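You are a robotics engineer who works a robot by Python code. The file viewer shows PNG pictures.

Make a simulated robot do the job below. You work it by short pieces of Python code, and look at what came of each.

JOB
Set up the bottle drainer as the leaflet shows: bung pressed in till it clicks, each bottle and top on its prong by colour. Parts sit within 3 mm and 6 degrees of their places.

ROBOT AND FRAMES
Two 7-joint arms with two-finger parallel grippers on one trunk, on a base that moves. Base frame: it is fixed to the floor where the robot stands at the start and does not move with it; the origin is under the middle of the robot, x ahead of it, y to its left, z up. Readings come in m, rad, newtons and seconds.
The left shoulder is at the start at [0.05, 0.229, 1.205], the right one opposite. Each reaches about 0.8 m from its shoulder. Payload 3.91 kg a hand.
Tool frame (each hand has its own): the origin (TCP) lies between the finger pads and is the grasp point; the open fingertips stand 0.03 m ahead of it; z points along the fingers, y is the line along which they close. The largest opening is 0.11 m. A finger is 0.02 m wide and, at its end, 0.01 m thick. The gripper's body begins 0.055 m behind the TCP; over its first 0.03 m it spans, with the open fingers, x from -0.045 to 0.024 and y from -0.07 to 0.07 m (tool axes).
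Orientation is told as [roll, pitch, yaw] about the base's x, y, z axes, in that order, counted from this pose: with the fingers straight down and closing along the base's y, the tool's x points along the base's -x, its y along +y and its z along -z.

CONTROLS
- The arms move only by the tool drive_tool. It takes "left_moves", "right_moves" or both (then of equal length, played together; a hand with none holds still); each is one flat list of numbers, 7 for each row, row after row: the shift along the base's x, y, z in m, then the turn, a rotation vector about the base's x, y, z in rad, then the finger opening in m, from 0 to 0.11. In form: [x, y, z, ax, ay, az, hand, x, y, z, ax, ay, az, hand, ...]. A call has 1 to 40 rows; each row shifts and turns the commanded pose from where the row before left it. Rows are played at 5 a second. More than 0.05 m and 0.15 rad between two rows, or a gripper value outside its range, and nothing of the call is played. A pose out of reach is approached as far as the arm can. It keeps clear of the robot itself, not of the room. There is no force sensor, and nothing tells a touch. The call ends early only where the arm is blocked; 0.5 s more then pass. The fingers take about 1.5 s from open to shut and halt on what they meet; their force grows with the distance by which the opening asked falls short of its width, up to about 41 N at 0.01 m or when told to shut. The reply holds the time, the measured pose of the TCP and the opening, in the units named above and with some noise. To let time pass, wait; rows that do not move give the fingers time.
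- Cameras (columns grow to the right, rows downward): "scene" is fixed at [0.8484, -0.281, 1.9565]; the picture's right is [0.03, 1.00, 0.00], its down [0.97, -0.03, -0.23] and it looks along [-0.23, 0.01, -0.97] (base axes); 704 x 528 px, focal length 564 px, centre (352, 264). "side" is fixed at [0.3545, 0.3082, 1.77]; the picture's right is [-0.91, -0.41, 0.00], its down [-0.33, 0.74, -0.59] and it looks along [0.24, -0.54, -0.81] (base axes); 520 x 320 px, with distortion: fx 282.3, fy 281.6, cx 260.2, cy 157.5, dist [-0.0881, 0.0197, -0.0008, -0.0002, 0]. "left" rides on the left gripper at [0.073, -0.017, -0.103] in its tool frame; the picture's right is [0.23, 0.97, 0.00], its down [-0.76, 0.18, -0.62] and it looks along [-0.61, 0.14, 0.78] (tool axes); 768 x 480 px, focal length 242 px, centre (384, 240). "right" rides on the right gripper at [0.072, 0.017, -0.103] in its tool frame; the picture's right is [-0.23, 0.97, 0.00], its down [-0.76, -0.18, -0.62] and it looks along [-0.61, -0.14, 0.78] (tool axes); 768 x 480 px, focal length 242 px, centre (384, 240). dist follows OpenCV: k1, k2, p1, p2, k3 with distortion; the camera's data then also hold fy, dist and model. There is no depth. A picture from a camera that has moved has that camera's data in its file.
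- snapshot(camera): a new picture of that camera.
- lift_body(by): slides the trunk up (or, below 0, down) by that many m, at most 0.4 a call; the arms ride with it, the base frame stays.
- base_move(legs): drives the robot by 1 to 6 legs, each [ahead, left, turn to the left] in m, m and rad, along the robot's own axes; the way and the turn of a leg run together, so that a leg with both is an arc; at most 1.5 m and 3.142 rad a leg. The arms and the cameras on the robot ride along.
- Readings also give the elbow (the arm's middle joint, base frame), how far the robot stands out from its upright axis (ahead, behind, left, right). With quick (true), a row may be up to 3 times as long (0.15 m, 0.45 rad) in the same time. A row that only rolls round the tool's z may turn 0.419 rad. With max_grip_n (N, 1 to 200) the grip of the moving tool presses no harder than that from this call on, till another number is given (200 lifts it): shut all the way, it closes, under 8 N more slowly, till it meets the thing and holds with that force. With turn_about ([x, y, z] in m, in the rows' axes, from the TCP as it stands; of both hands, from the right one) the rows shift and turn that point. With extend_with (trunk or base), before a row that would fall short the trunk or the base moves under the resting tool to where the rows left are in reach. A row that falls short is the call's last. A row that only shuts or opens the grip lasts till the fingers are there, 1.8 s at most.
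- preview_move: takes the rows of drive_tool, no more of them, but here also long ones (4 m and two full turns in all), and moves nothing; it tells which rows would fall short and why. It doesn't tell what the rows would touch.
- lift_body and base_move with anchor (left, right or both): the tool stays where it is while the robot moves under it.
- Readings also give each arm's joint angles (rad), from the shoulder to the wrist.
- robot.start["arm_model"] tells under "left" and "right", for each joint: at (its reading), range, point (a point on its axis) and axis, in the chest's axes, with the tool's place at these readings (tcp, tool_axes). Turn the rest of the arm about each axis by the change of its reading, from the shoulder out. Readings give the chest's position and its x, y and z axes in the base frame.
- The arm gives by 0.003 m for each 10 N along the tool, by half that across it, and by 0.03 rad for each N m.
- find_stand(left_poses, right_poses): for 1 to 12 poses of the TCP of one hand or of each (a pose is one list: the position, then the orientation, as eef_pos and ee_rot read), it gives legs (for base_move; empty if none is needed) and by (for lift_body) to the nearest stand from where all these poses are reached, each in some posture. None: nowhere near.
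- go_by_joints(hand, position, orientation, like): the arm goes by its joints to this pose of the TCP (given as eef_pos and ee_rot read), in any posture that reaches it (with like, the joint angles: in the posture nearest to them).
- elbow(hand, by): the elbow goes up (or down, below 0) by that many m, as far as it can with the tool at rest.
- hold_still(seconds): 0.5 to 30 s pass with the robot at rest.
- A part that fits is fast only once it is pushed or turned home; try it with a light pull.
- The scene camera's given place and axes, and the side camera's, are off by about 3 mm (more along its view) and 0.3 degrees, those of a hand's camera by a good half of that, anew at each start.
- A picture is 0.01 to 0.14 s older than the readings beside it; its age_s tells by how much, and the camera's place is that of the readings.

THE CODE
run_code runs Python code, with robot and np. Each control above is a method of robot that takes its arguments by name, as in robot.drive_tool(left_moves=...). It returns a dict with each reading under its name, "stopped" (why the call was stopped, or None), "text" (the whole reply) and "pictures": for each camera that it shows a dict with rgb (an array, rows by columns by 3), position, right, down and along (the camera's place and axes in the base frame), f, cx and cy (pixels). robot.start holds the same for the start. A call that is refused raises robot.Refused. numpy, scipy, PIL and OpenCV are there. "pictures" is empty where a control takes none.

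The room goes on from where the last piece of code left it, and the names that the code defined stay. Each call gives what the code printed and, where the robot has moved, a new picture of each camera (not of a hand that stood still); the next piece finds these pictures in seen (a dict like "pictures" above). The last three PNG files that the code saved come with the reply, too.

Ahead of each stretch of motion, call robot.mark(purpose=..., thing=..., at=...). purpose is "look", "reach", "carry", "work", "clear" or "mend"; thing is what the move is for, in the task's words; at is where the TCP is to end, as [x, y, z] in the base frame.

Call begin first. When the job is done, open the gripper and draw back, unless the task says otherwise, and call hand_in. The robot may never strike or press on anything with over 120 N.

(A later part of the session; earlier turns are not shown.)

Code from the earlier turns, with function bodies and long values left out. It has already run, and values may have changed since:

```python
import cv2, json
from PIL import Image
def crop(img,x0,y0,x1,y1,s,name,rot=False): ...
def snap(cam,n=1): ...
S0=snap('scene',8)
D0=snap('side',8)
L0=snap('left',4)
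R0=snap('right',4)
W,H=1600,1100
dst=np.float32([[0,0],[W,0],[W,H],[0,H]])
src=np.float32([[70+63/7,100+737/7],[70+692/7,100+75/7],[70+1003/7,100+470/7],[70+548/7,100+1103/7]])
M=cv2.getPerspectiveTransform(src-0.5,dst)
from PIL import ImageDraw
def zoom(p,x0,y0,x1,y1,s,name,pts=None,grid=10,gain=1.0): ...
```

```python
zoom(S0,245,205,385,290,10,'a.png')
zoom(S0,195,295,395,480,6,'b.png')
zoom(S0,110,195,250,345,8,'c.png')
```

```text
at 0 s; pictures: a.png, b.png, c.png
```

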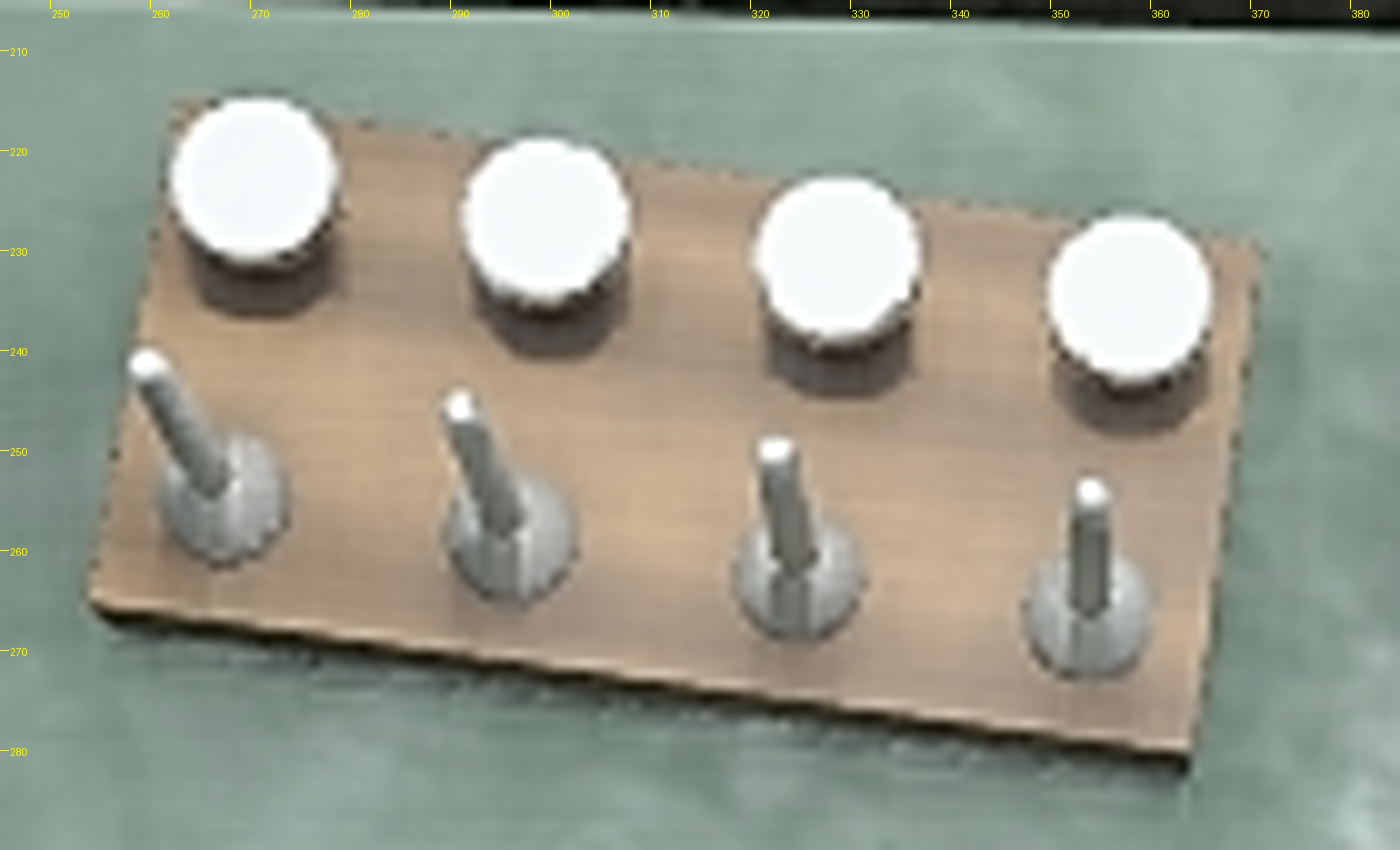

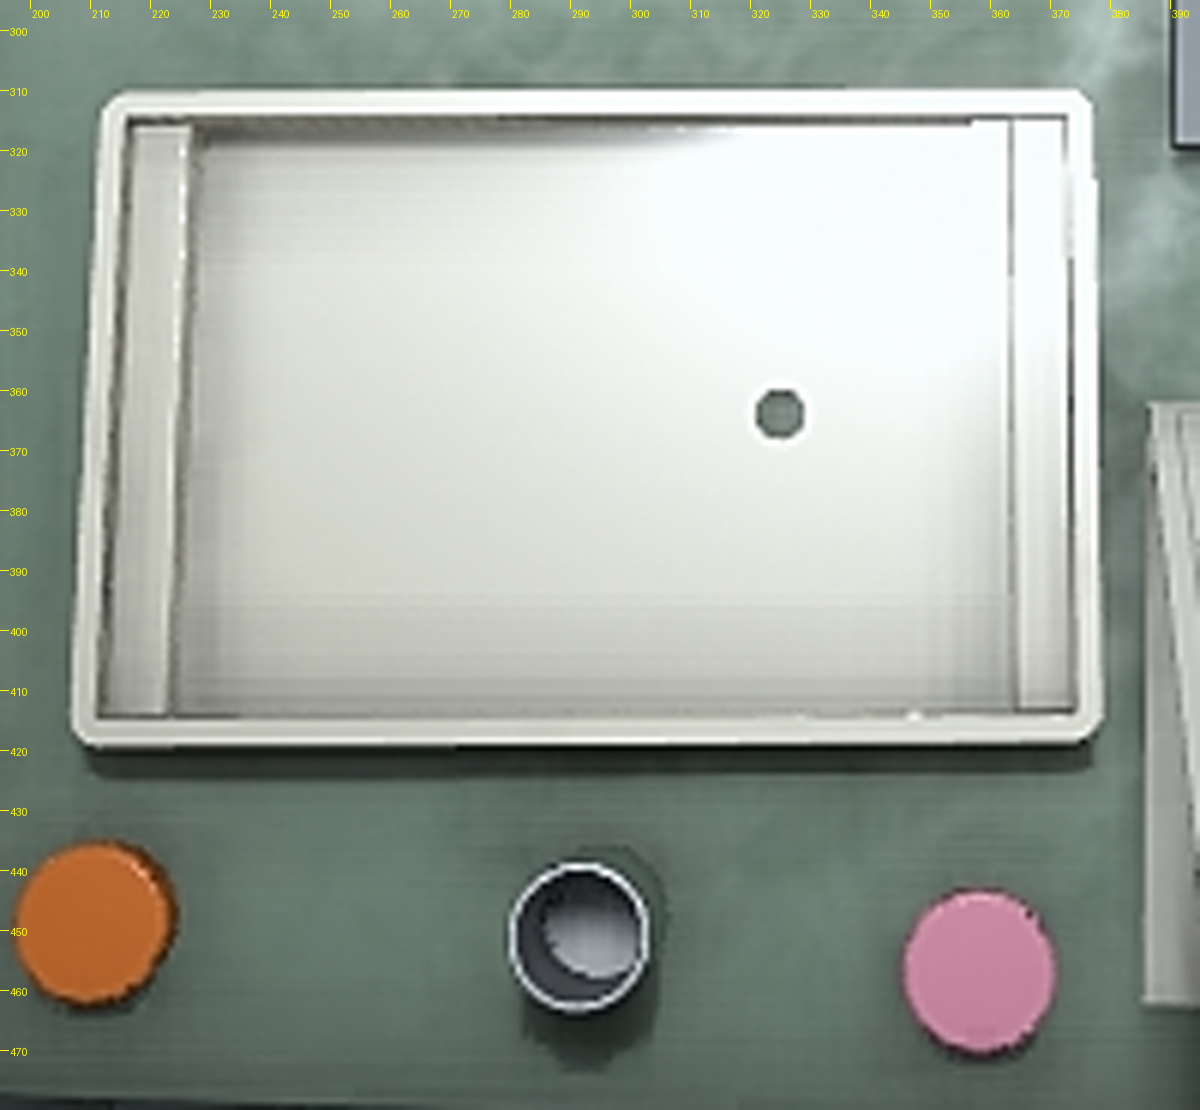

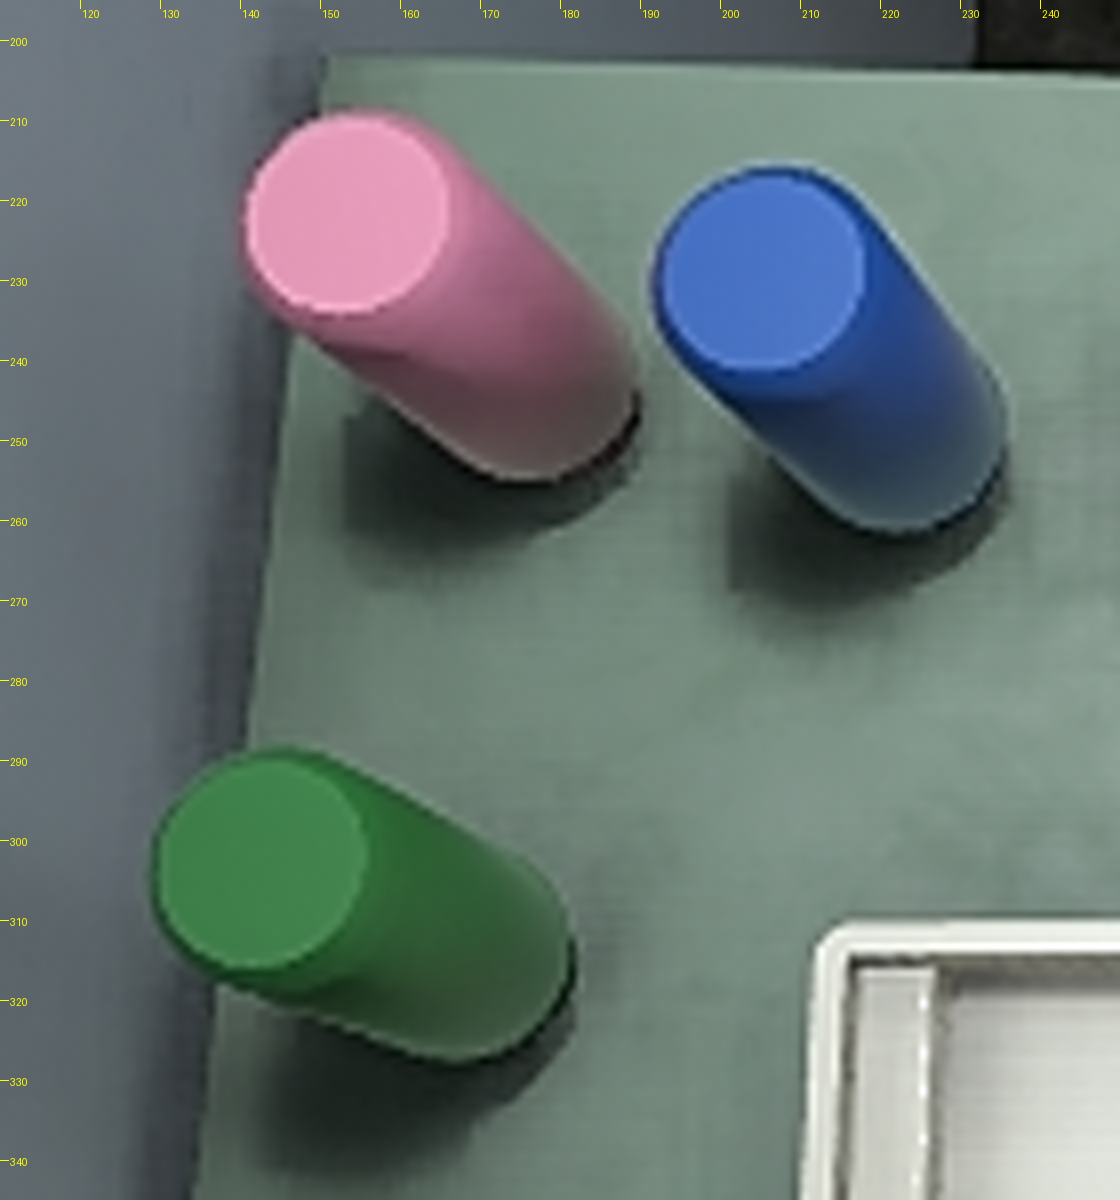

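```python
from scipy.spatial.transform import Rotation as Rot
from scipy.optimize import least_squares
np.set_printoptions(precision=4,suppress=True,linewidth=160)
def camR(p):
    R=np.array([p['right'],p['down'],p['along']],float).T
    U,_,Vt=np.linalg.svd(R); return U@Vt
def proj(p,X):
    X=np.atleast_2d(X); q=(X-p['position'])@camR(p)
    x=q[:,0]/q[:,2]; y=q[:,1]/q[:,2]
    if 'dist' in p:
        k1,k2,p1,p2,k3=p['dist']; r2=x*x+y*y; g=1+k1*r2+k2*r2**2+k3*r2**3
        x,y=x*g+2*p1*x*y+p2*(r2+2*x*x), y*g+p1*(r2+2*y*y)+2*p2*x*y
    return np.c_[p['cx']+p['f']*x,p['cy']+p.get('fy',p['f'])*y]
def ray(p,uv):
    uv=np.atleast_2d(np.array(uv,float))
    x=(uv[:,0]-p['cx'])/p['f']; y=(uv[:,1]-p['cy'])/p.get('fy',p['f'])
    if 'dist' in p:
        n=cv2.undistortPoints(np.c_[x,y].reshape(-1,1,2),np.eye(3),np.array(p['dist'])).reshape(-1,2); x,y=n.T
    d=np.c_[x,y,np.ones_like(x)]@camR(p).T
    return d/np.linalg.norm(d,axis=1)[:,None]
def onz(p,uv,z):
    d=ray(p,uv); t=(z-p['position'][2])/d[:,2]; X=p['position']+d*t[:,None]
    return X[0] if len(X)==1 else X
def tri(obs):
    A=np.zeros((3,3));b=np.zeros(3)
    for p,uv in obs:
        d=ray(p,uv)[0]; Mx=np.eye(3)-np.outer(d,d); A+=Mx; b+=Mx@p['position']
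    return np.linalg.solve(A,b)
def pert(p,d):
    q=dict(p); q['position']=np.array(p['position'])+d[:3]; R=Rot.from_rotvec(d[3:]).as_matrix()@camR(p)
    q['right'],q['down'],q['along']=R.T; return q
def z2(x0,y0,s): return lambda u,v:(x0+u/s,y0+v/s)
s1=z2(380,215,6);s2=z2(245,205,10);s3=z2(195,295,6);s4=z2(110,195,8)
l1=z2(290,140,7);l2=z2(0,60,4);d1=z2(140,170,8);d2=z2(180,55,8);r1=z2(540,140,6);r2=z2(270,190,6)
O={}
def add(n,**k): O.setdefault(n,{}).update(k)
for i,(a,b,c) in enumerate(zip([(196,185),(408,189),(622,193),(835,197),(197,532),(415,537),(633,542),(852,546)],
   [(296,318),(564,387),(818,454),(1059,516),(237,666),(470,718),(693,767),(904,815)],
   [(958,236),(883,366),(805,503),(720,651),(734,133),(654,256),(570,386),(479,525)])):
    add('h%d'%i,S=s1(*a),L=l1(*b),D=d1(*c))
add('h2',R=r1(401,484));add('h3',R=r1(642,452))
for i,(a,b) in enumerate(zip([(254,179),(545,219),(837,257),(1130,296)],[(720,356),(898,349),(1078,341),(1261,333)])): add('m%d'%i,S=s2(*a),R=r2(*b))
for i,a in enumerate([(527,262),(710,327),(882,388)]): add('m%d'%i,L=l2(*a))
add('m3',D=d2(767,940))
for i,(a,b) in enumerate(zip([(148,364),(459,405),(775,449),(1091,492)],[(860,553),(798,629),(734,709),(664,793)])): add('t%d'%i,S=s2(*a),D=d2(*b))
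for i,a in enumerate([(388,489),(592,550),(776,607)]): add('t%d'%i,L=l2(*a))
add('bung',S=s1(687,767),D=d1(414,349),L=l1(676,926))
add('capB',S=s1(1148,357),D=d1(477,822),R=r1(895,533))
add('hole',S=s3(780,414),D=d2(382,727))
add('bP',S=s4(348,213),D=d2(1044,292));add('bB',S=s4(762,273),D=d2(956,394));add('bG',S=s4(263,864),D=d2(793,206))
add('bO',S=(110+100/4,190+988/4),D=d2(433,101))
add('capG',S=(110+251/4,190+717/4),D=d2(608,366),L=l2(392,700))
add('capO',S=s3(93,922),D=d2(328,374))
add('cup',S=s3(579,937),D=d2(169,481))
add('pc',S=s1(960,97),D=d1(746,792),R=r1(857,331),L=l1(1258,441))
add('tc',S=(595.2,215.0),R=r1(1364,92))
add('tc2',S=s4(328,57),R=r2(186,190)) if False else None
add('brushtip',S=s1(1331,693),D=d1(135,557),R=r1(1036,1076))
add('brushhead',S=s1(1198,728),D=d1(212,640),R=r1(763,849))
add('rackc',S=s2(1190,748),D=d2(594,935))
add('rackc2',S=s2(1264,243),D=d2(779,1043),R=r2(1314,210))
add('rackc3',R=r2(643,240),L=l2(512,148))
C0={'S':S0,'D':D0,'L':L0,'R':R0}
names=list(O); X0=np.array([tri([(C0[c],uv) for c,uv in O[n].items()]) for n in names])
def res(x):
    cs={c:pert(C0[c],x[6*i:6*i+6]) for i,c in enumerate('SDLR')}
    X=x[24:].reshape(-1,3); r=[]
    for i,c in enumerate('SDLR'):
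        k=1 if c in 'SD' else 0.6
        r+=list(x[6*i:6*i+3]/(0.003*k))+list(x[6*i+3:6*i+6]/(0.005*k))
    for n,Xn in zip(names,X):
        for c,uv in O[n].items(): r+=list((proj(cs[c],Xn)[0]-uv)/0.3)
    return np.array(r)
sol=least_squares(res,np.r_[np.zeros(24),X0.ravel()],loss='soft_l1')
print(sol.x[:24].reshape(4,6)); print(np.std(sol.fun[24:])*0.3)
CS={c:pert(C0[c],sol.x[6*i:6*i+6]) for i,c in enumerate('SDLR')}
PT=dict(zip(names,sol.x[24:].reshape(-1,3)))
for n in names: print(n,PT[n],[ (c,np.round(proj(CS[c],PT[n])[0]-uv,1).tolist()) for c,uv in O[n].items()])
```

```text
[[ 0.0008 -0.0008  0.0005  0.0018 -0.0021  0.0036]
 [-0.0007 -0.0022  0.0004 -0.0029 -0.     -0.0007]
 [-0.0009  0.0008  0.0007  0.0001  0.0015 -0.0014]
 [ 0.0008  0.0002 -0.0012 -0.003  -0.0001 -0.    ]]
0.12730725465701126
h0 [ 0.5545 -0.1449  0.825 ] [('S', [-0.0, 0.0]), ('L', [0.0, 0.0]), ('D', [0.0, -0.0])]
h1 [ 0.5582 -0.0715  0.8248] [('S', [0.1, 0.1]), ('L', [-0.0, -0.0]), ('D', [0.2, -0.1])]
h2 [0.5618 0.0021 0.8254] [('S', [0.1, 0.0]), ('L', [0.0, -0.1]), ('D', [0.1, 0.0]), ('R', [-0.0, 0.2])]
h3 [0.5655 0.0755 0.8254] [('S', [0.1, 0.1]), ('L', [-0.1, -0.1]), ('D', [0.1, 0.0]), ('R', [0.0, 0.1])]
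h4 [ 0.6754 -0.1512  0.8254] [('S', [0.0, -0.0]), ('L', [-0.1, 0.0]), ('D', [0.0, 0.1])]
h5 [ 0.6794 -0.0777  0.8252] [('S', [0.0, 0.0]), ('L', [-0.0, -0.0]), ('D', [0.1, -0.0])]
h6 [ 0.6832 -0.0041  0.8249] [('S', [0.1, -0.0]), ('L', [-0.1, -0.0]), ('D', [-0.0, 0.0])]
h7 [0.6869 0.0693 0.8255] [('S', [-0.0, 0.0]), ('L', [0.1, -0.0]), ('D', [0.0, -0.1])]
m0 [ 0.5074 -0.4351  0.8616] [('S', [-0.2, -0.0]), ('R', [0.2, 0.0]), ('L', [0.0, -0.0])]
m1 [ 0.5173 -0.3763  0.8619] [('S', [-0.2, -0.2]), ('R', [-0.0, -0.1]), ('L', [0.1, 0.1])]
m2 [ 0.5272 -0.3171  0.8618] [('S', [-0.0, -0.1]), ('R', [-0.0, -0.1]), ('L', [0.0, 0.1])]
m3 [ 0.5374 -0.258   0.8622] [('S', [0.1, -0.1]), ('R', [-0.2, 0.1]), ('D', [-0.1, 0.1])]
t0 [ 0.5659 -0.4445  0.9353] [('S', [-0.2, -0.1]), ('D', [0.0, 0.5]), ('L', [0.0, 0.1])]
t1 [ 0.5759 -0.3857  0.9349] [('S', [0.1, 0.2]), ('D', [0.0, 0.4]), ('L', [-0.1, -0.0])]
t2 [ 0.586  -0.3271  0.9356] [('S', [-0.0, -0.0]), ('D', [-0.1, 0.1]), ('L', [-0.0, 0.0])]
t3 [ 0.5962 -0.2683  0.9359] [('S', [0.0, 0.0]), ('D', [0.0, -0.0])]
bung [0.7588 0.0084 0.822 ] [('S', [0.1, -0.0]), ('D', [-0.1, -0.1]), ('L', [-0.1, -0.1])]
capB [0.6246 0.178  0.8225] [('S', [0.0, 0.1]), ('D', [0.0, -0.3]), ('R', [0.1, -0.2])]
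hole [ 0.7898 -0.3319  0.8125] [('S', [-0.0, -0.0]), ('D', [-0.1, 0.0])]
bP [ 0.5335 -0.6317  0.9725] [('S', [0.0, 0.1]), ('D', [0.2, -0.1])]
bB [ 0.5506 -0.5371  0.9729] [('S', [0.0, 0.1]), ('D', [0.2, -0.1])]
bG [ 0.6825 -0.6436  0.9715] [('S', [0.0, 0.0]), ('D', [0.1, -0.0])]
bO [ 0.9086 -0.6445  0.9727] [('S', [-0.1, -0.1]), ('D', [-0.6, 0.1])]
capG [ 0.7916 -0.6325  0.8215] [('S', [0.1, 0.1]), ('D', [-0.0, 0.0]), ('L', [-0.1, -0.1])]
capO [ 0.9435 -0.5535  0.8249] [('S', [-0.0, -0.0]), ('D', [-0.2, 0.0])]
cup [ 0.9477 -0.3929  0.8802] [('S', [-0.0, -0.0]), ('D', [-0.0, 0.0])]
pc [0.5305 0.1224 0.8241] [('S', [-0.2, 0.0]), ('D', [-0.1, -0.3]), ('R', [-0.1, -0.2]), ('L', [0.4, 0.2])]
tc [0.492  0.2526 0.8028] [('S', [0.1, -0.1]), ('R', [-0.0, 0.0])]
brushtip [0.7533 0.1672 0.9534] [('S', [-0.0, 0.0]), ('D', [0.0, 0.1]), ('R', [0.0, 0.0])]
brushhead [0.7534 0.167  0.8541] [('S', [-0.1, -0.2]), ('D', [-0.5, 0.1]), ('R', [-0.1, 0.1])]
rackc [ 0.6237 -0.2483  0.8272] [('S', [0.0, 0.1]), ('D', [0.2, -0.0])]
rackc2 [ 0.5172 -0.2295  0.8272] [('S', [-0.1, 0.2]), ('D', [0.1, -0.5]), ('R', [0.3, -0.2])]
rackc3 [ 0.4803 -0.4565  0.8256] [('R', [-0.0, 0.3]), ('L', [0.1, -0.1])]
at 0 s; pictures: none, as the robot has not moved
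```

```python
S,D,L,R=CS['S'],CS['D'],CS['L'],CS['R']
ZT=0.803
print('table corners',[onz(S,uv,ZT) for uv in [(151,202.2),(595.2,215),(613.5,491),(119.5,474.5)]])
print('floor wall',onz(S,(245,0),0),onz(S,(232,203),0), onz(R,(290,0),0),onz(R,(332,148),0),onz(L,(222,0),0))
print('toes',onz(S,(385,181),0.03),onz(S,(454,179),0.03))
# leaflet corners
lf=[tri([(S,a),(D,b)]) for a,b in zip([[674.7,461.5],[396.3,455.0],[386.7,362.3],[595.2,367.0]],[[70+63/7,100+737/7],[70+692/7,100+75/7],[70+1003/7,100+470/7],[70+548/7,100+1103/7]])]
print('leaflet',lf)
# tray rim
print('tray rim',tri([(S,s3(112,100)),(D,d2(716,482))]),tri([(S,s3(1085,100)),(D,d2(455,897))]),tri([(S,s3(85,735)),(D,d2(413,380))]))
print('tray inner',tri([(S,s3(128,117)),(D,d2(706,484))]),tri([(S,s3(100,714)),(D,d2(418,390))]))
print('handle',tri([(S,s1(447,332)),(L,l1(539,598))]),tri([(S,s1(622,335)),(L,l1(733,641)),(D,d1(697,415))]))
print('plate lower corner', [onz(R,r1(808,308),z) for z in (0.803,0.808,0.813,0.815)])
print('rack lower corner', [onz(R,r2(1297,177),z) for z in (0.803,0.808,0.813,0.815)])
zoom(S0,0,0,704,528,2,'a.png',grid=50,gain=1.8)
zoom(D0,0,0,520,320,3,'b.png',grid=50,gain=1.6)
zoom(R0,200,0,768,260,2.5,'c.png',grid=50,gain=2.2)
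```

```text
table corners [array([ 0.4351, -0.6995,  0.803 ]), array([0.4922, 0.2524, 0.803 ]), array([1.0467, 0.2171, 0.803 ]), array([ 0.9877, -0.7329,  0.803 ])]
floor wall [-0.6914 -0.6579  0.    ] [ 0.1588 -0.695   0.    ] [-0.0172 -0.6808  0.    ] [ 0.5171 -0.721   0.    ] [ 0.339  -0.7083  0.    ]
toes [ 0.1018 -0.1359  0.03  ] [0.1015 0.1148 0.03  ]
leaflet [array([0.9627, 0.2002, 1.0666]), array([ 0.94  , -0.2172,  1.0687]), array([ 0.7906, -0.2083,  0.8144]), array([0.8122, 0.2081, 0.8119])]
tray rim [ 0.6836 -0.5483  0.8441] [ 0.6917 -0.2284  0.8463] [ 0.8844 -0.5542  0.8412]
tray inner [ 0.6887 -0.5434  0.8445] [ 0.8785 -0.5498  0.8393]
handle [ 0.6136 -0.0664  0.847 ] [ 0.6169 -0.0081  0.8464]
plate lower corner [array([0.5353, 0.1284, 0.803 ]), array([0.5313, 0.1226, 0.808 ]), array([0.5273, 0.1168, 0.813 ]), array([0.5257, 0.1145, 0.815 ])]
rack lower corner [array([ 0.5209, -0.2278,  0.803 ]), array([ 0.517 , -0.2295,  0.808 ]), array([ 0.5132, -0.2312,  0.813 ]), array([ 0.5117, -0.2319,  0.815 ])]
at 0 s; pictures: a.png, b.png, c.png
```

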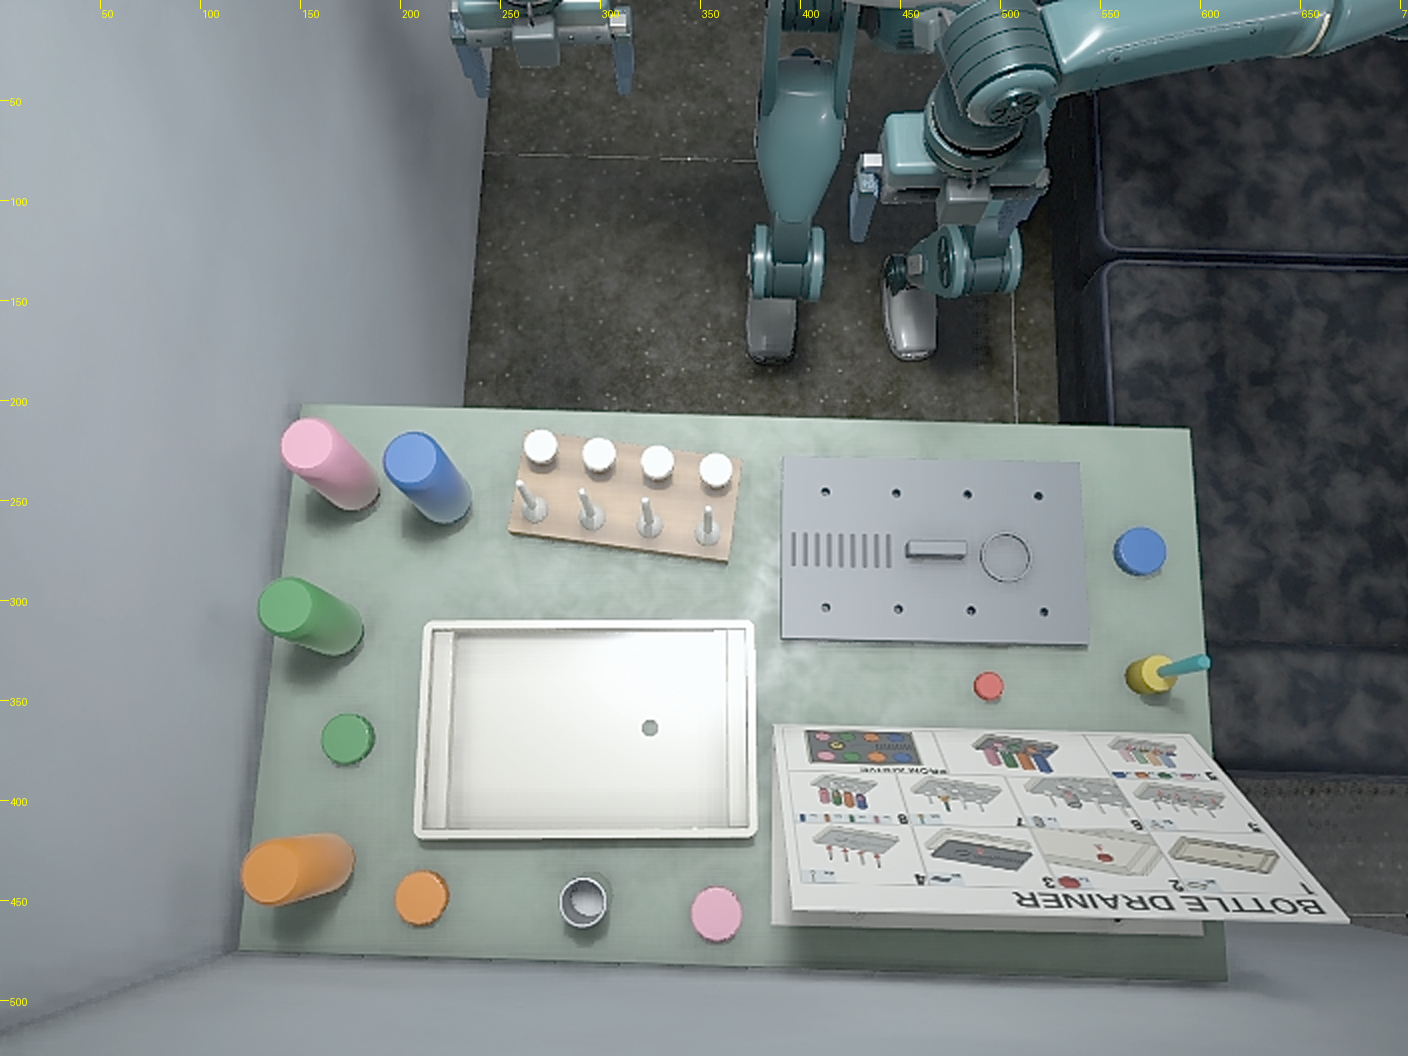

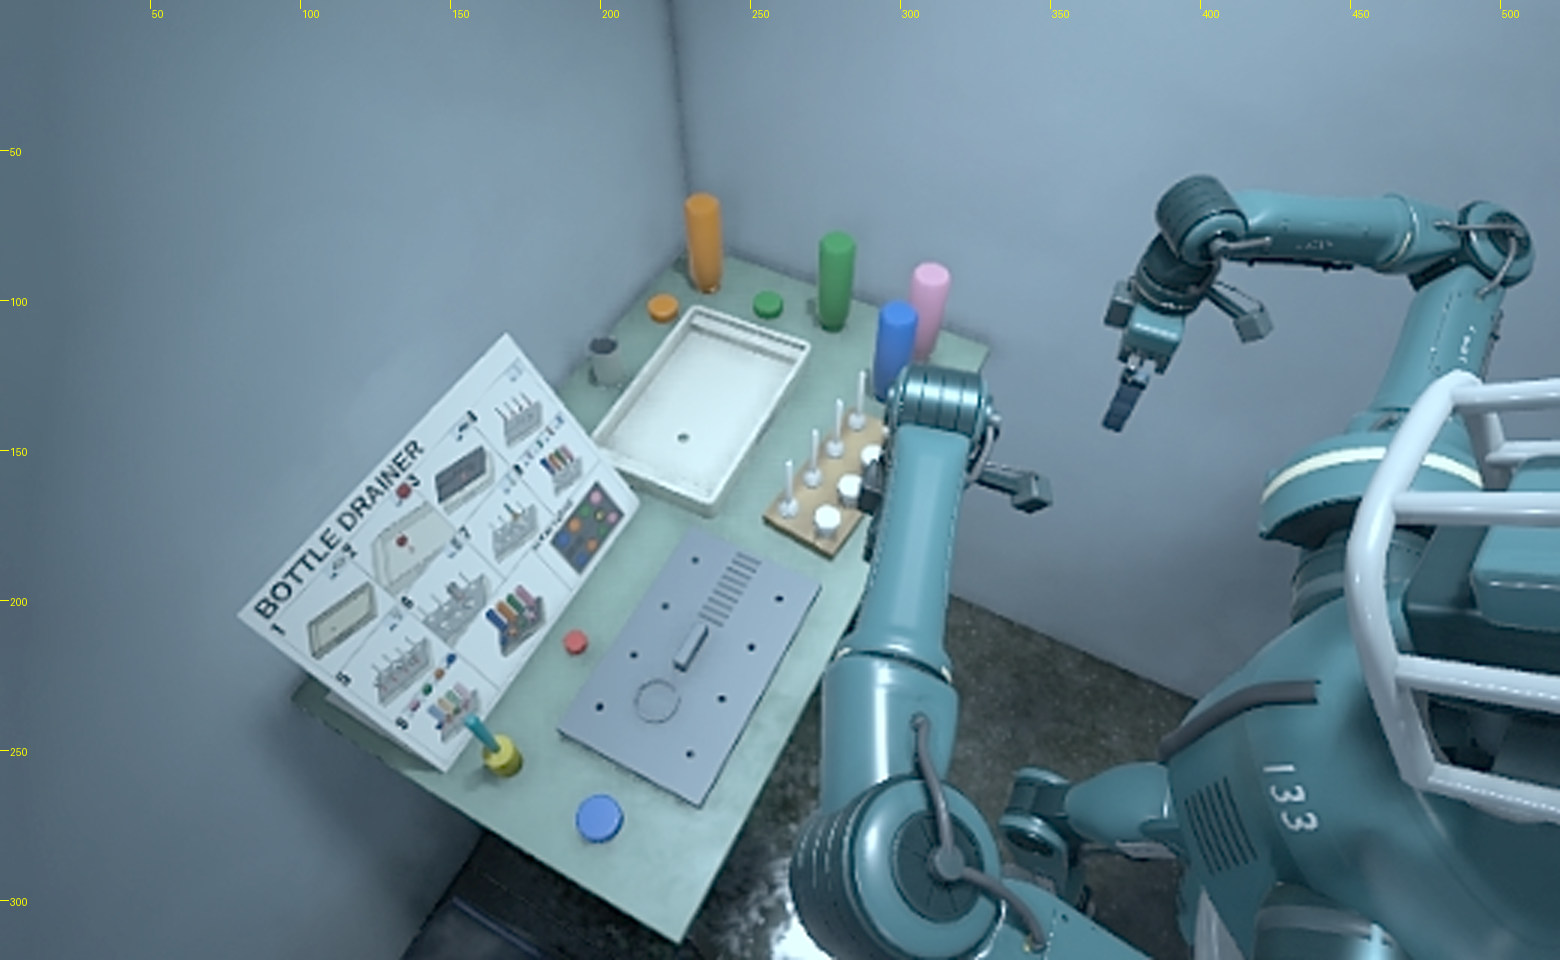

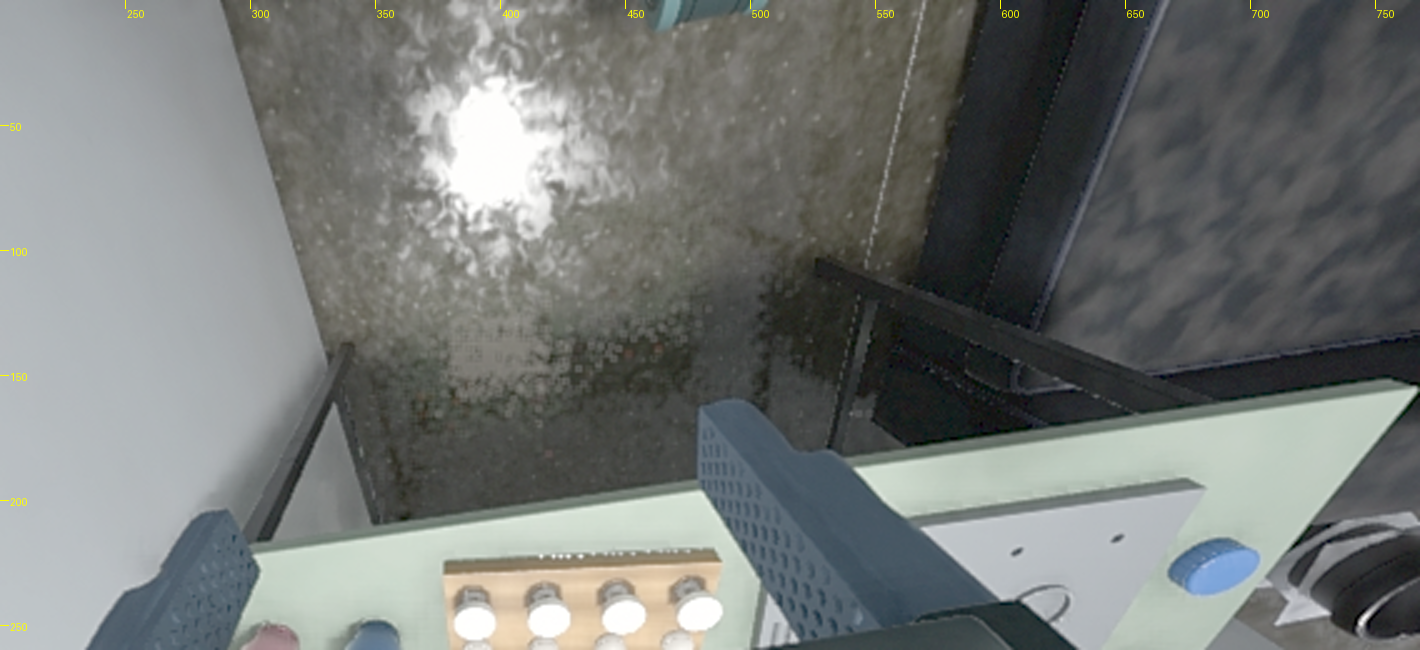

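```python
zoom(S0,200,0,560,200,4,'a.png',grid=20,gain=1.6)
zoom(D0,320,40,520,320,5,'b.png',grid=20,gain=1.6)
print(robot.find_stand(right_poses=[[0.9477,-0.3929,0.885,0,0,0],[0.9086,-0.6445,0.97,0,0,-1.57],[0.9435,-0.5535,0.84,0,0,0],[0.5074,-0.4351,0.88,0,0,0]]))
print(robot.find_stand(left_poses=[[0.7588,0.0084,0.845,0,0,0],[0.7898,-0.3319,0.845,0,0,0]]))
print(robot.find_stand(right_poses=[[0.7588,0.0084,0.845,0,0,0],[0.7898,-0.3319,0.845,0,0,0],[0.85,-0.5,0.96,0,0,0],[0.85,-0.5,1.15,0,0,0]]))
```

```text
{'stopped': None, 'text': 'legs: None\nby: None', 'legs': None, 'by': None, 'pictures': {}}
{'stopped': None, 'text': 'legs: [[0.3, -0.375, 0.0]]\nby: -0.1', 'legs': [[0.3, -0.375, 0.0]], 'by': -0.1, 'pictures': {}}
{'stopped': None, 'text': 'legs: [[0.225, -0.225, 0.0], [0.0, 0.0, 1.047]]\nby: 0.0', 'legs': [[0.225, -0.225, 0.0], [0.0, 0.0, 1.047]], 'by': 0.0, 'pictures': {}}
at 0 s; pictures: scene, side, a.png, b.png
```

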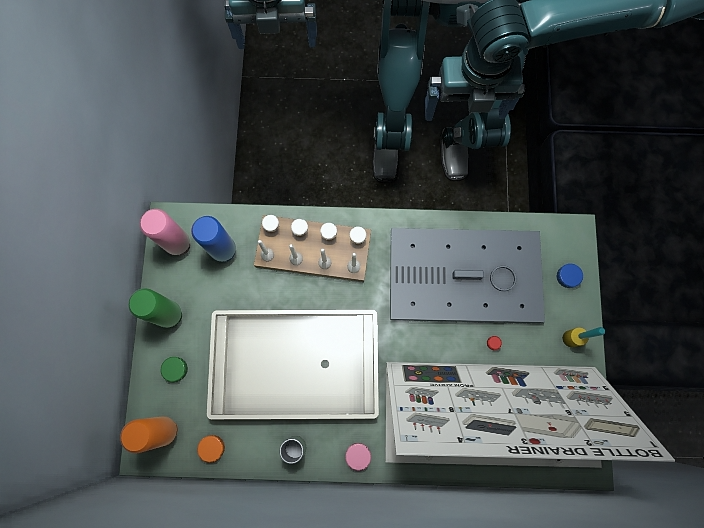

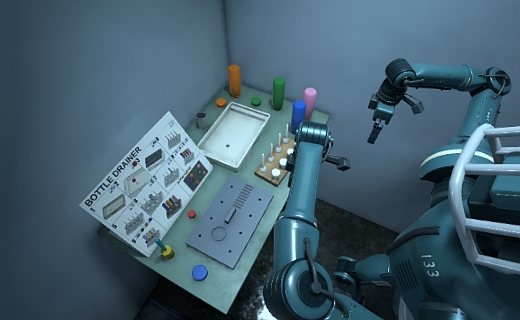

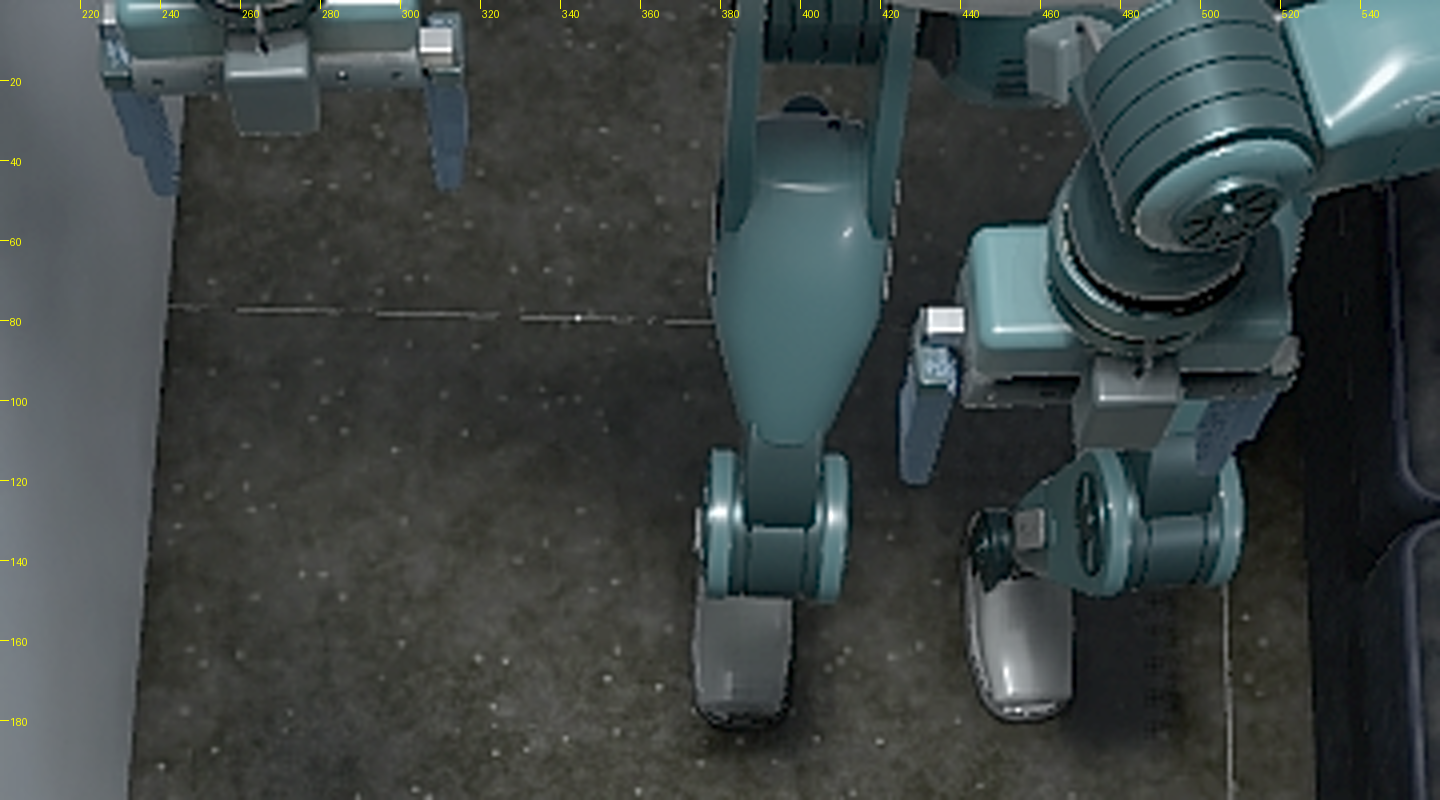

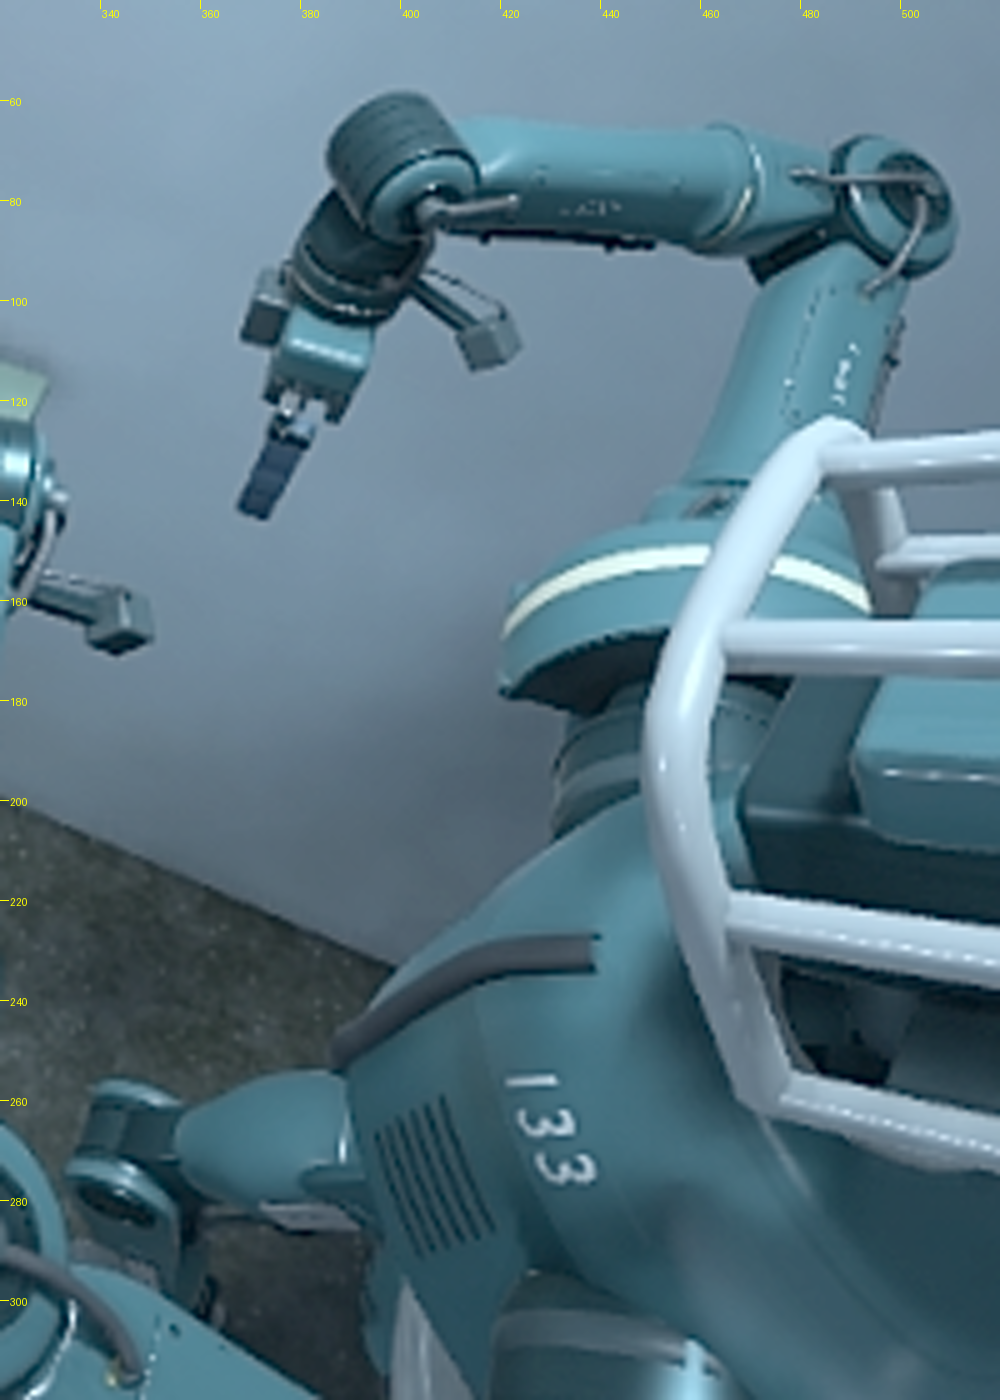

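```python
AM=robot.start['arm_model']
RD=np.diag([-1.,1.,-1.])
def Rrpy(r,p,y): return Rot.from_euler('xyz',[r,p,y]).as_matrix()@RD
def rpy(Rm): return Rot.from_matrix(Rm@RD).as_euler('xyz')
def Rz(a): return Rot.from_rotvec([0,0,a]).as_matrix()
def fk(h,q,base=(0,0,0),cz=1.2054,full=False):
    m=AM[h]; Rc=np.eye(3); t=np.zeros(3); pts=[]; axs=[]
    for i in range(7):
        a=np.array(m['axis'][i]); a=a/np.linalg.norm(a); p=np.array(m['point'][i])
        pts.append(Rc@p+t); axs.append(Rc@a)
        Ri=Rot.from_rotvec(a*(q[i]-m['at'][i])).as_matrix()
        t=Rc@(p-Ri@p)+t; Rc=Rc@Ri
    B=Rz(base[2]); o=np.array([base[0],base[1],cz])
    pos=B@(Rc@np.array(m['tcp'])+t)+o; Rt=B@Rc@np.array(m['tool_axes']).T
    if full: return pos,Rt,np.array(pts)@B.T+o,np.array(axs)@B.T
    return pos,Rt
def ik(h,pos,Rt,q0,base,cz=1.2054,it=150):
    q=np.array(q0,float); lo,hi=np.array(AM[h]['range']).T
    for k in range(it):
        p,Rm,pts,axs=fk(h,q,base,cz,True)
        e=np.r_[pos-p,0.3*Rot.from_matrix(Rt@Rm.T).as_rotvec()]
        if np.linalg.norm(e)<1e-4: break
        J=np.r_[np.cross(axs,p-pts).T,0.3*axs.T]
        dq=J.T@np.linalg.solve(J@J.T+1e-4*np.eye(6),e)
        dq*=min(1,0.2/np.abs(dq).max()); q=np.clip(q+dq,lo+0.03,hi-0.03)
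    return q,np.linalg.norm(e),pts
print(fk('right',AM['right']['at']))
ps=np.array([robot.snapshot(camera='right')['pictures']['right']['position'] for i in range(6)]); print(ps)
print(robot.snapshot(camera='right').keys())
print(robot.preview_move(right_moves=[0.1,0.1,0,0,0,0,0.11]))
print(robot.preview_move(right_moves=[0.35,0.1,-0.2,0,0,0,0.11]))
print(robot.preview_move(right_moves=[0.38,0.16,-0.1,0,0,-0.5,0.11]))
```

```text
(array([ 0.2633, -0.3906,  1.1305]), array([[-1.    , -0.0001,  0.    ],
       [-0.0001,  1.    , -0.0002],
       [ 0.    , -0.0002, -1.    ]]))
[[ 0.1913 -0.3732  1.2348]
 [ 0.1913 -0.3732  1.2348]
 [ 0.1913 -0.3732  1.2348]
 [ 0.1913 -0.3732  1.2348]
 [ 0.1913 -0.3732  1.2348]
 [ 0.1913 -0.3732  1.2348]]
dict_keys(['stopped', 'text', 'taken', 'pictures'])
{'stopped': None, 'text': 'every row is in reach', 'every row is in reach': '', 'pictures': {}}
{'stopped': None, 'text': 'every row is in reach', 'every row is in reach': '', 'pictures': {}}
{'stopped': None, 'text': 'every row is in reach', 'every row is in reach': '', 'pictures': {}}
at 0 s; pictures: scene, side
```

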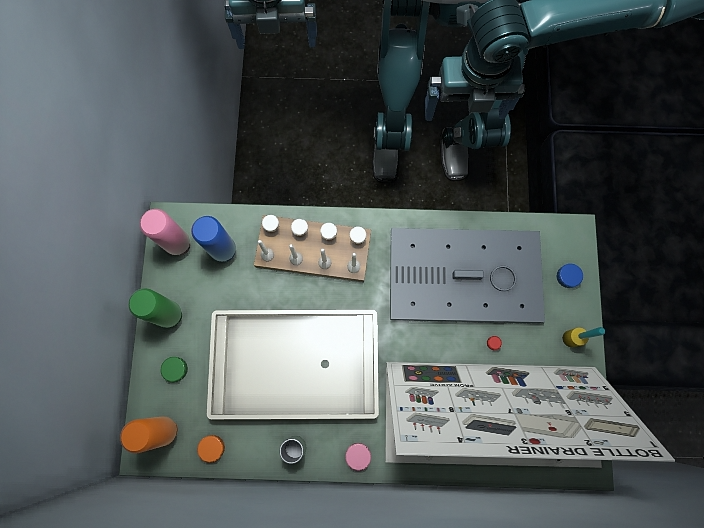

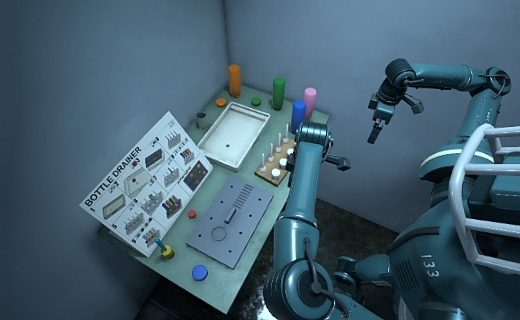

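```python
def wall_y(x): return -0.686-0.06*x
def baseof(sh,h): 
    o=Rz(h)@np.array([0.05,-0.229,0]); return (sh[0]-o[0],sh[1]-o[1],h)
def Rty(yaw,tilt=0,az=0):
    # fingers lean by tilt toward azimuth az
    return Rot.from_rotvec(tilt*np.array([np.sin(az),-np.cos(az),0])).as_matrix()@Rrpy(0,0,yaw)
def simpath(base,q,wps,cz=1.2054,h='right',verbose=True):
    for n,pos,Rt in wps:
        p0,R0_=fk(h,q,base,cz); rv=Rot.from_matrix(Rt@R0_.T).as_rotvec(); worst=0;ey=9
        for s in np.linspace(0,1,12)[1:]:
            q,e,pts=ik(h,p0+s*(np.array(pos)-p0),Rot.from_rotvec(rv*s).as_matrix()@R0_,q,base,cz); worst=max(worst,e); ey=min(ey,pts[3][1]-wall_y(pts[3][0]))
        if verbose: print('%-8s err %.4f/%.4f'%(n,e,worst),np.round(q,2),'elbow',np.round(pts[3],2),'wall %.2f'%ey,'d %.3f'%np.linalg.norm(pts[5]-pts[1]))
    return q
dg=np.pi/180
for h in (0.4,):
    b=baseof((0.33,-0.28),h); print(b)
    q=simpath(b,AM['right']['at'],[('up',(0.6,-0.15,1.05),Rty(0)),('bung',(0.7588,0.0084,0.845),Rty(0)),('hole',(0.79,-0.332,0.845),Rty(-0.3)),
     ('plate',(0.62,-0.038,0.86),Rty(-93*dg)),('pl2',(0.65,-0.2,1.06),Rty(-180*dg)),('pl3',(0.787,-0.39,0.87),Rty(-271*dg)),('x',(0.65,-0.2,1.06),Rty(-180*dg)),
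     ('t3',(0.596,-0.268,0.93),Rty(-80*dg)),('f0',(0.85,-0.28,0.95),Rty(-80*dg)),('t0',(0.566,-0.4445,0.93),Rty(-80*dg)),('f3',(0.845,-0.5,0.95),Rty(-80*dg)),
     ('m3',(0.537,-0.258,0.88),Rty(-80*dg)),('m0',(0.507,-0.435,0.88),Rty(-80*dg)),('n3',(0.725,-0.5,0.9),Rty(-80*dg))])
    b=baseof((0.44,-0.31),h); print(b)
    q=simpath(b,q,[('cup',(0.9477,-0.3929,0.88),Rty(-20*dg)),('ring',(0.785,-0.46,0.92),Rty(-20*dg)),('brush',(0.7533,0.167,0.94),Rty(20*dg)),('ring',(0.785,-0.46,1.05),Rty(-20*dg)),
     ('bB',(0.55,-0.537,0.96),Rty(-90*dg)),('f0',(0.85,-0.28,1.14),Rty(-90*dg)),('bO',(0.9086,-0.6445,0.96),Rty(-90*dg,15*dg,-90*dg)),('bG',(0.6825,-0.6436,0.96),Rty(-90*dg,15*dg,-90*dg)),
     ('bP',(0.5335,-0.6317,0.96),Rty(-90*dg,15*dg,-90*dg)),('f3',(0.845,-0.5,1.14),Rty(-90*dg,15*dg,-90*dg)),('cO',(0.9435,-0.5535,0.84),Rty(-20*dg,15*dg,0)),('cB',(0.6246,0.178,0.84),Rty(0,15*dg,0))])
```

```text
(np.float64(0.1947701499111748), np.float64(-0.08854794948877187), 0.4)
up       err 0.0001/0.0001 [ 1.08  0.92 -0.88  2.24 -1.63  1.98 -1.53] elbow [ 0.59 -0.43  1.12] wall 0.14 d 0.302
bung     err 0.0000/0.0000 [ 1.05  0.31 -1.17  1.08 -2.11  1.52 -2.06] elbow [ 0.6  -0.25  1.06] wall 0.31 d 0.544
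hole     err 0.0000/0.0000 [ 0.77  1.11 -0.99  1.39 -1.87  1.36 -2.23] elbow [ 0.54 -0.48  1.1 ] wall 0.23 d 0.493
plate    err 0.0000/0.0000 [ 0.74  0.51 -1.04  1.81 -2.25  1.75 -0.08] elbow [ 0.56 -0.33  1.01] wall 0.24 d 0.408
pl2      err 0.0001/0.0001 [ 1.03  1.06 -0.76  2.12 -1.63  1.98  1.35] elbow [ 0.57 -0.46  1.13] wall 0.26 d 0.333
pl3      err 0.0000/0.0000 [ 0.63  1.22 -0.79  1.4  -1.83  1.4   2.08] elbow [ 0.52 -0.51  1.12] wall 0.20 d 0.492
x        err 0.0001/0.0001 [ 1.03  1.06 -0.76  2.12 -1.63  1.98  1.35] elbow [ 0.57 -0.46  1.13] wall 0.20 d 0.333
t3       err 0.0000/0.0000 [ 0.62  1.44 -0.92  2.32 -1.85  1.43 -0.48] elbow [ 0.49 -0.54  1.17] wall 0.17 d 0.280
f0       err 0.0000/0.0000 [ 1.05  0.91 -0.9   1.21 -1.95  1.68 -1.17] elbow [ 0.59 -0.43  1.12] wall 0.18 d 0.524
t0       err 0.0000/0.0000 [ 0.52  2.09 -1.22  2.25 -1.58  0.81 -1.09] elbow [ 0.38 -0.56  1.33] wall 0.14 d 0.300
f3       err 0.0001/0.0001 [ 0.91  1.17 -0.72  0.93 -1.9   1.6  -1.7 ] elbow [ 0.54 -0.49  1.14] wall 0.14 d 0.564
m3       err 0.0000/0.0001 [ 0.33  1.39 -0.89  2.44 -2.12  1.36 -0.31] elbow [ 0.48 -0.54  1.14] wall 0.15 d 0.248
m0       err 0.0000/0.0000 [ 0.14  2.08 -1.23  2.35 -2.01  0.49 -0.67] elbow [ 0.43 -0.54  1.34] wall 0.15 d 0.271
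n3       err 0.0001/0.0001 [ 0.1   1.67 -0.59  1.54 -1.44  1.09 -1.45] elbow [ 0.46 -0.56  1.23] wall 0.15 d 0.467
(np.float64(0.3047701499111748), np.float64(-0.11854794948877184), 0.4)
cup      err 0.0000/0.0000 [ 0.73  0.97 -0.63  1.16 -2.05  1.57 -2.42] elbow [ 0.66 -0.49  1.08] wall 0.13 d 0.532
ring     err 0.0000/0.0000 [ 0.12  1.82 -0.65  1.9  -1.48  0.99 -2.19] elbow [ 0.57 -0.59  1.27] wall 0.13 d 0.388
brush    err 0.0000/0.0001 [ 1.17 -0.25 -1.02  0.82 -2.3   1.72 -2.19] elbow [ 0.66 -0.12  1.1 ] wall 0.13 d 0.576
ring     err 0.0000/0.0001 [ 0.54  1.92 -0.67  1.94 -1.32  1.37 -2.25] elbow [ 0.52 -0.6   1.29] wall 0.12 d 0.378
bB       err 0.0000/0.0000 [ 0.64  2.53 -1.67  2.4  -1.46  0.59 -1.4 ] elbow [ 0.38 -0.55  1.4 ] wall 0.12 d 0.258
f0       err 0.0001/0.0001 [-0.44  2.32  0.37  1.71 -0.93  1.32 -0.8 ] elbow [ 0.63 -0.47  1.39] wall 0.15 d 0.429
bO       err 0.0000/0.0001 [-0.83  1.9   0.15  1.02 -1.25  1.11 -1.57] elbow [ 0.64 -0.54  1.26] wall 0.17 d 0.552
bG       err 0.0000/0.0000 [ 0.19  2.26 -1.24  1.94 -1.35  0.59 -1.33] elbow [ 0.51 -0.55  1.39] wall 0.14 d 0.379
bP       err 0.0000/0.0001 [ 0.24  2.48 -1.7   2.27 -1.84  0.24 -1.05] elbow [ 0.47 -0.52  1.43] wall 0.17 d 0.295
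f3       err 0.0000/0.0049 [-0.12  2.4  -0.34  1.64 -0.97  1.23 -1.29] elbow [ 0.56 -0.49  1.43] wall 0.20 d 0.445
cO       err 0.0767/0.0767 [-1.12  2.03  0.17  1.08 -0.6   0.51 -2.97] elbow [ 0.67 -0.51  1.25] wall 0.17 d 0.544
cB       err 0.5905/0.5905 [-1.12  2.54  0.88  1.88  1.26 -0.82 -2.97] elbow [ 0.73 -0.37  1.31] wall 0.24 d 0.392
at 0 s; pictures: none, as the robot has not moved
```

```python
LOG=[]
def show(r,h='right'):
    print('t',r.get('clock'),'stopped',r['stopped'],'pos',r[h+'_eef_pos'],'rot',r[h+'_ee_rot'],'w',r[h+'_gripper_width'])
    print('  q',r[h+'_joint angles'],'elbow',r[h+'_elbow'],'base',r['robot x, y, heading'],'chest',r['chest position'])
    LOG.append(r)
robot.mark(purpose='reach',thing='bung',at=[0.7588,0.0084,0.845])
r=robot.base_move(legs=[[0.18,-0.118,0.4]])
print(r['text']); LOG.append(r); print(r['pictures'].keys())
```

```text
clock: 2.1
left_eef_pos: [0.6058, 0.008, 1.1355]
left_ee_rot: [0.0, 0.0, 0.405]
left_gripper_width: 0.1099
left_joint angles: [1.967, 0.01, -1.656, 1.421, -1.168, 1.555, -1.751]
left_elbow: [0.4243, 0.2479, 1.324]
right_eef_pos: [0.5937, -0.3372, 1.1302]
right_ee_rot: [0.001, -0.002, 0.401]
right_gripper_width: 0.1099
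right_joint angles: [0.843, 1.871, -0.508, 2.279, -1.185, 1.703, -2.599]
right_elbow: [0.4071, -0.5649, 1.2732]
trunk travel left (down, up): [-0.425, 0.078]
robot x, y, heading: [0.2029, -0.0779, 0.407]
stands out: [0.454, 0.295, 0.295, 0.598]
chest position: [0.1978, -0.0799, 1.205]
chest axes: [[0.9204, 0.3909, 0.0003], [-0.3909, 0.9204, 0.0], [-0.0003, -0.0001, 1.0]]
dict_keys([])
at 2 s; pictures: scene, right, left, side
```

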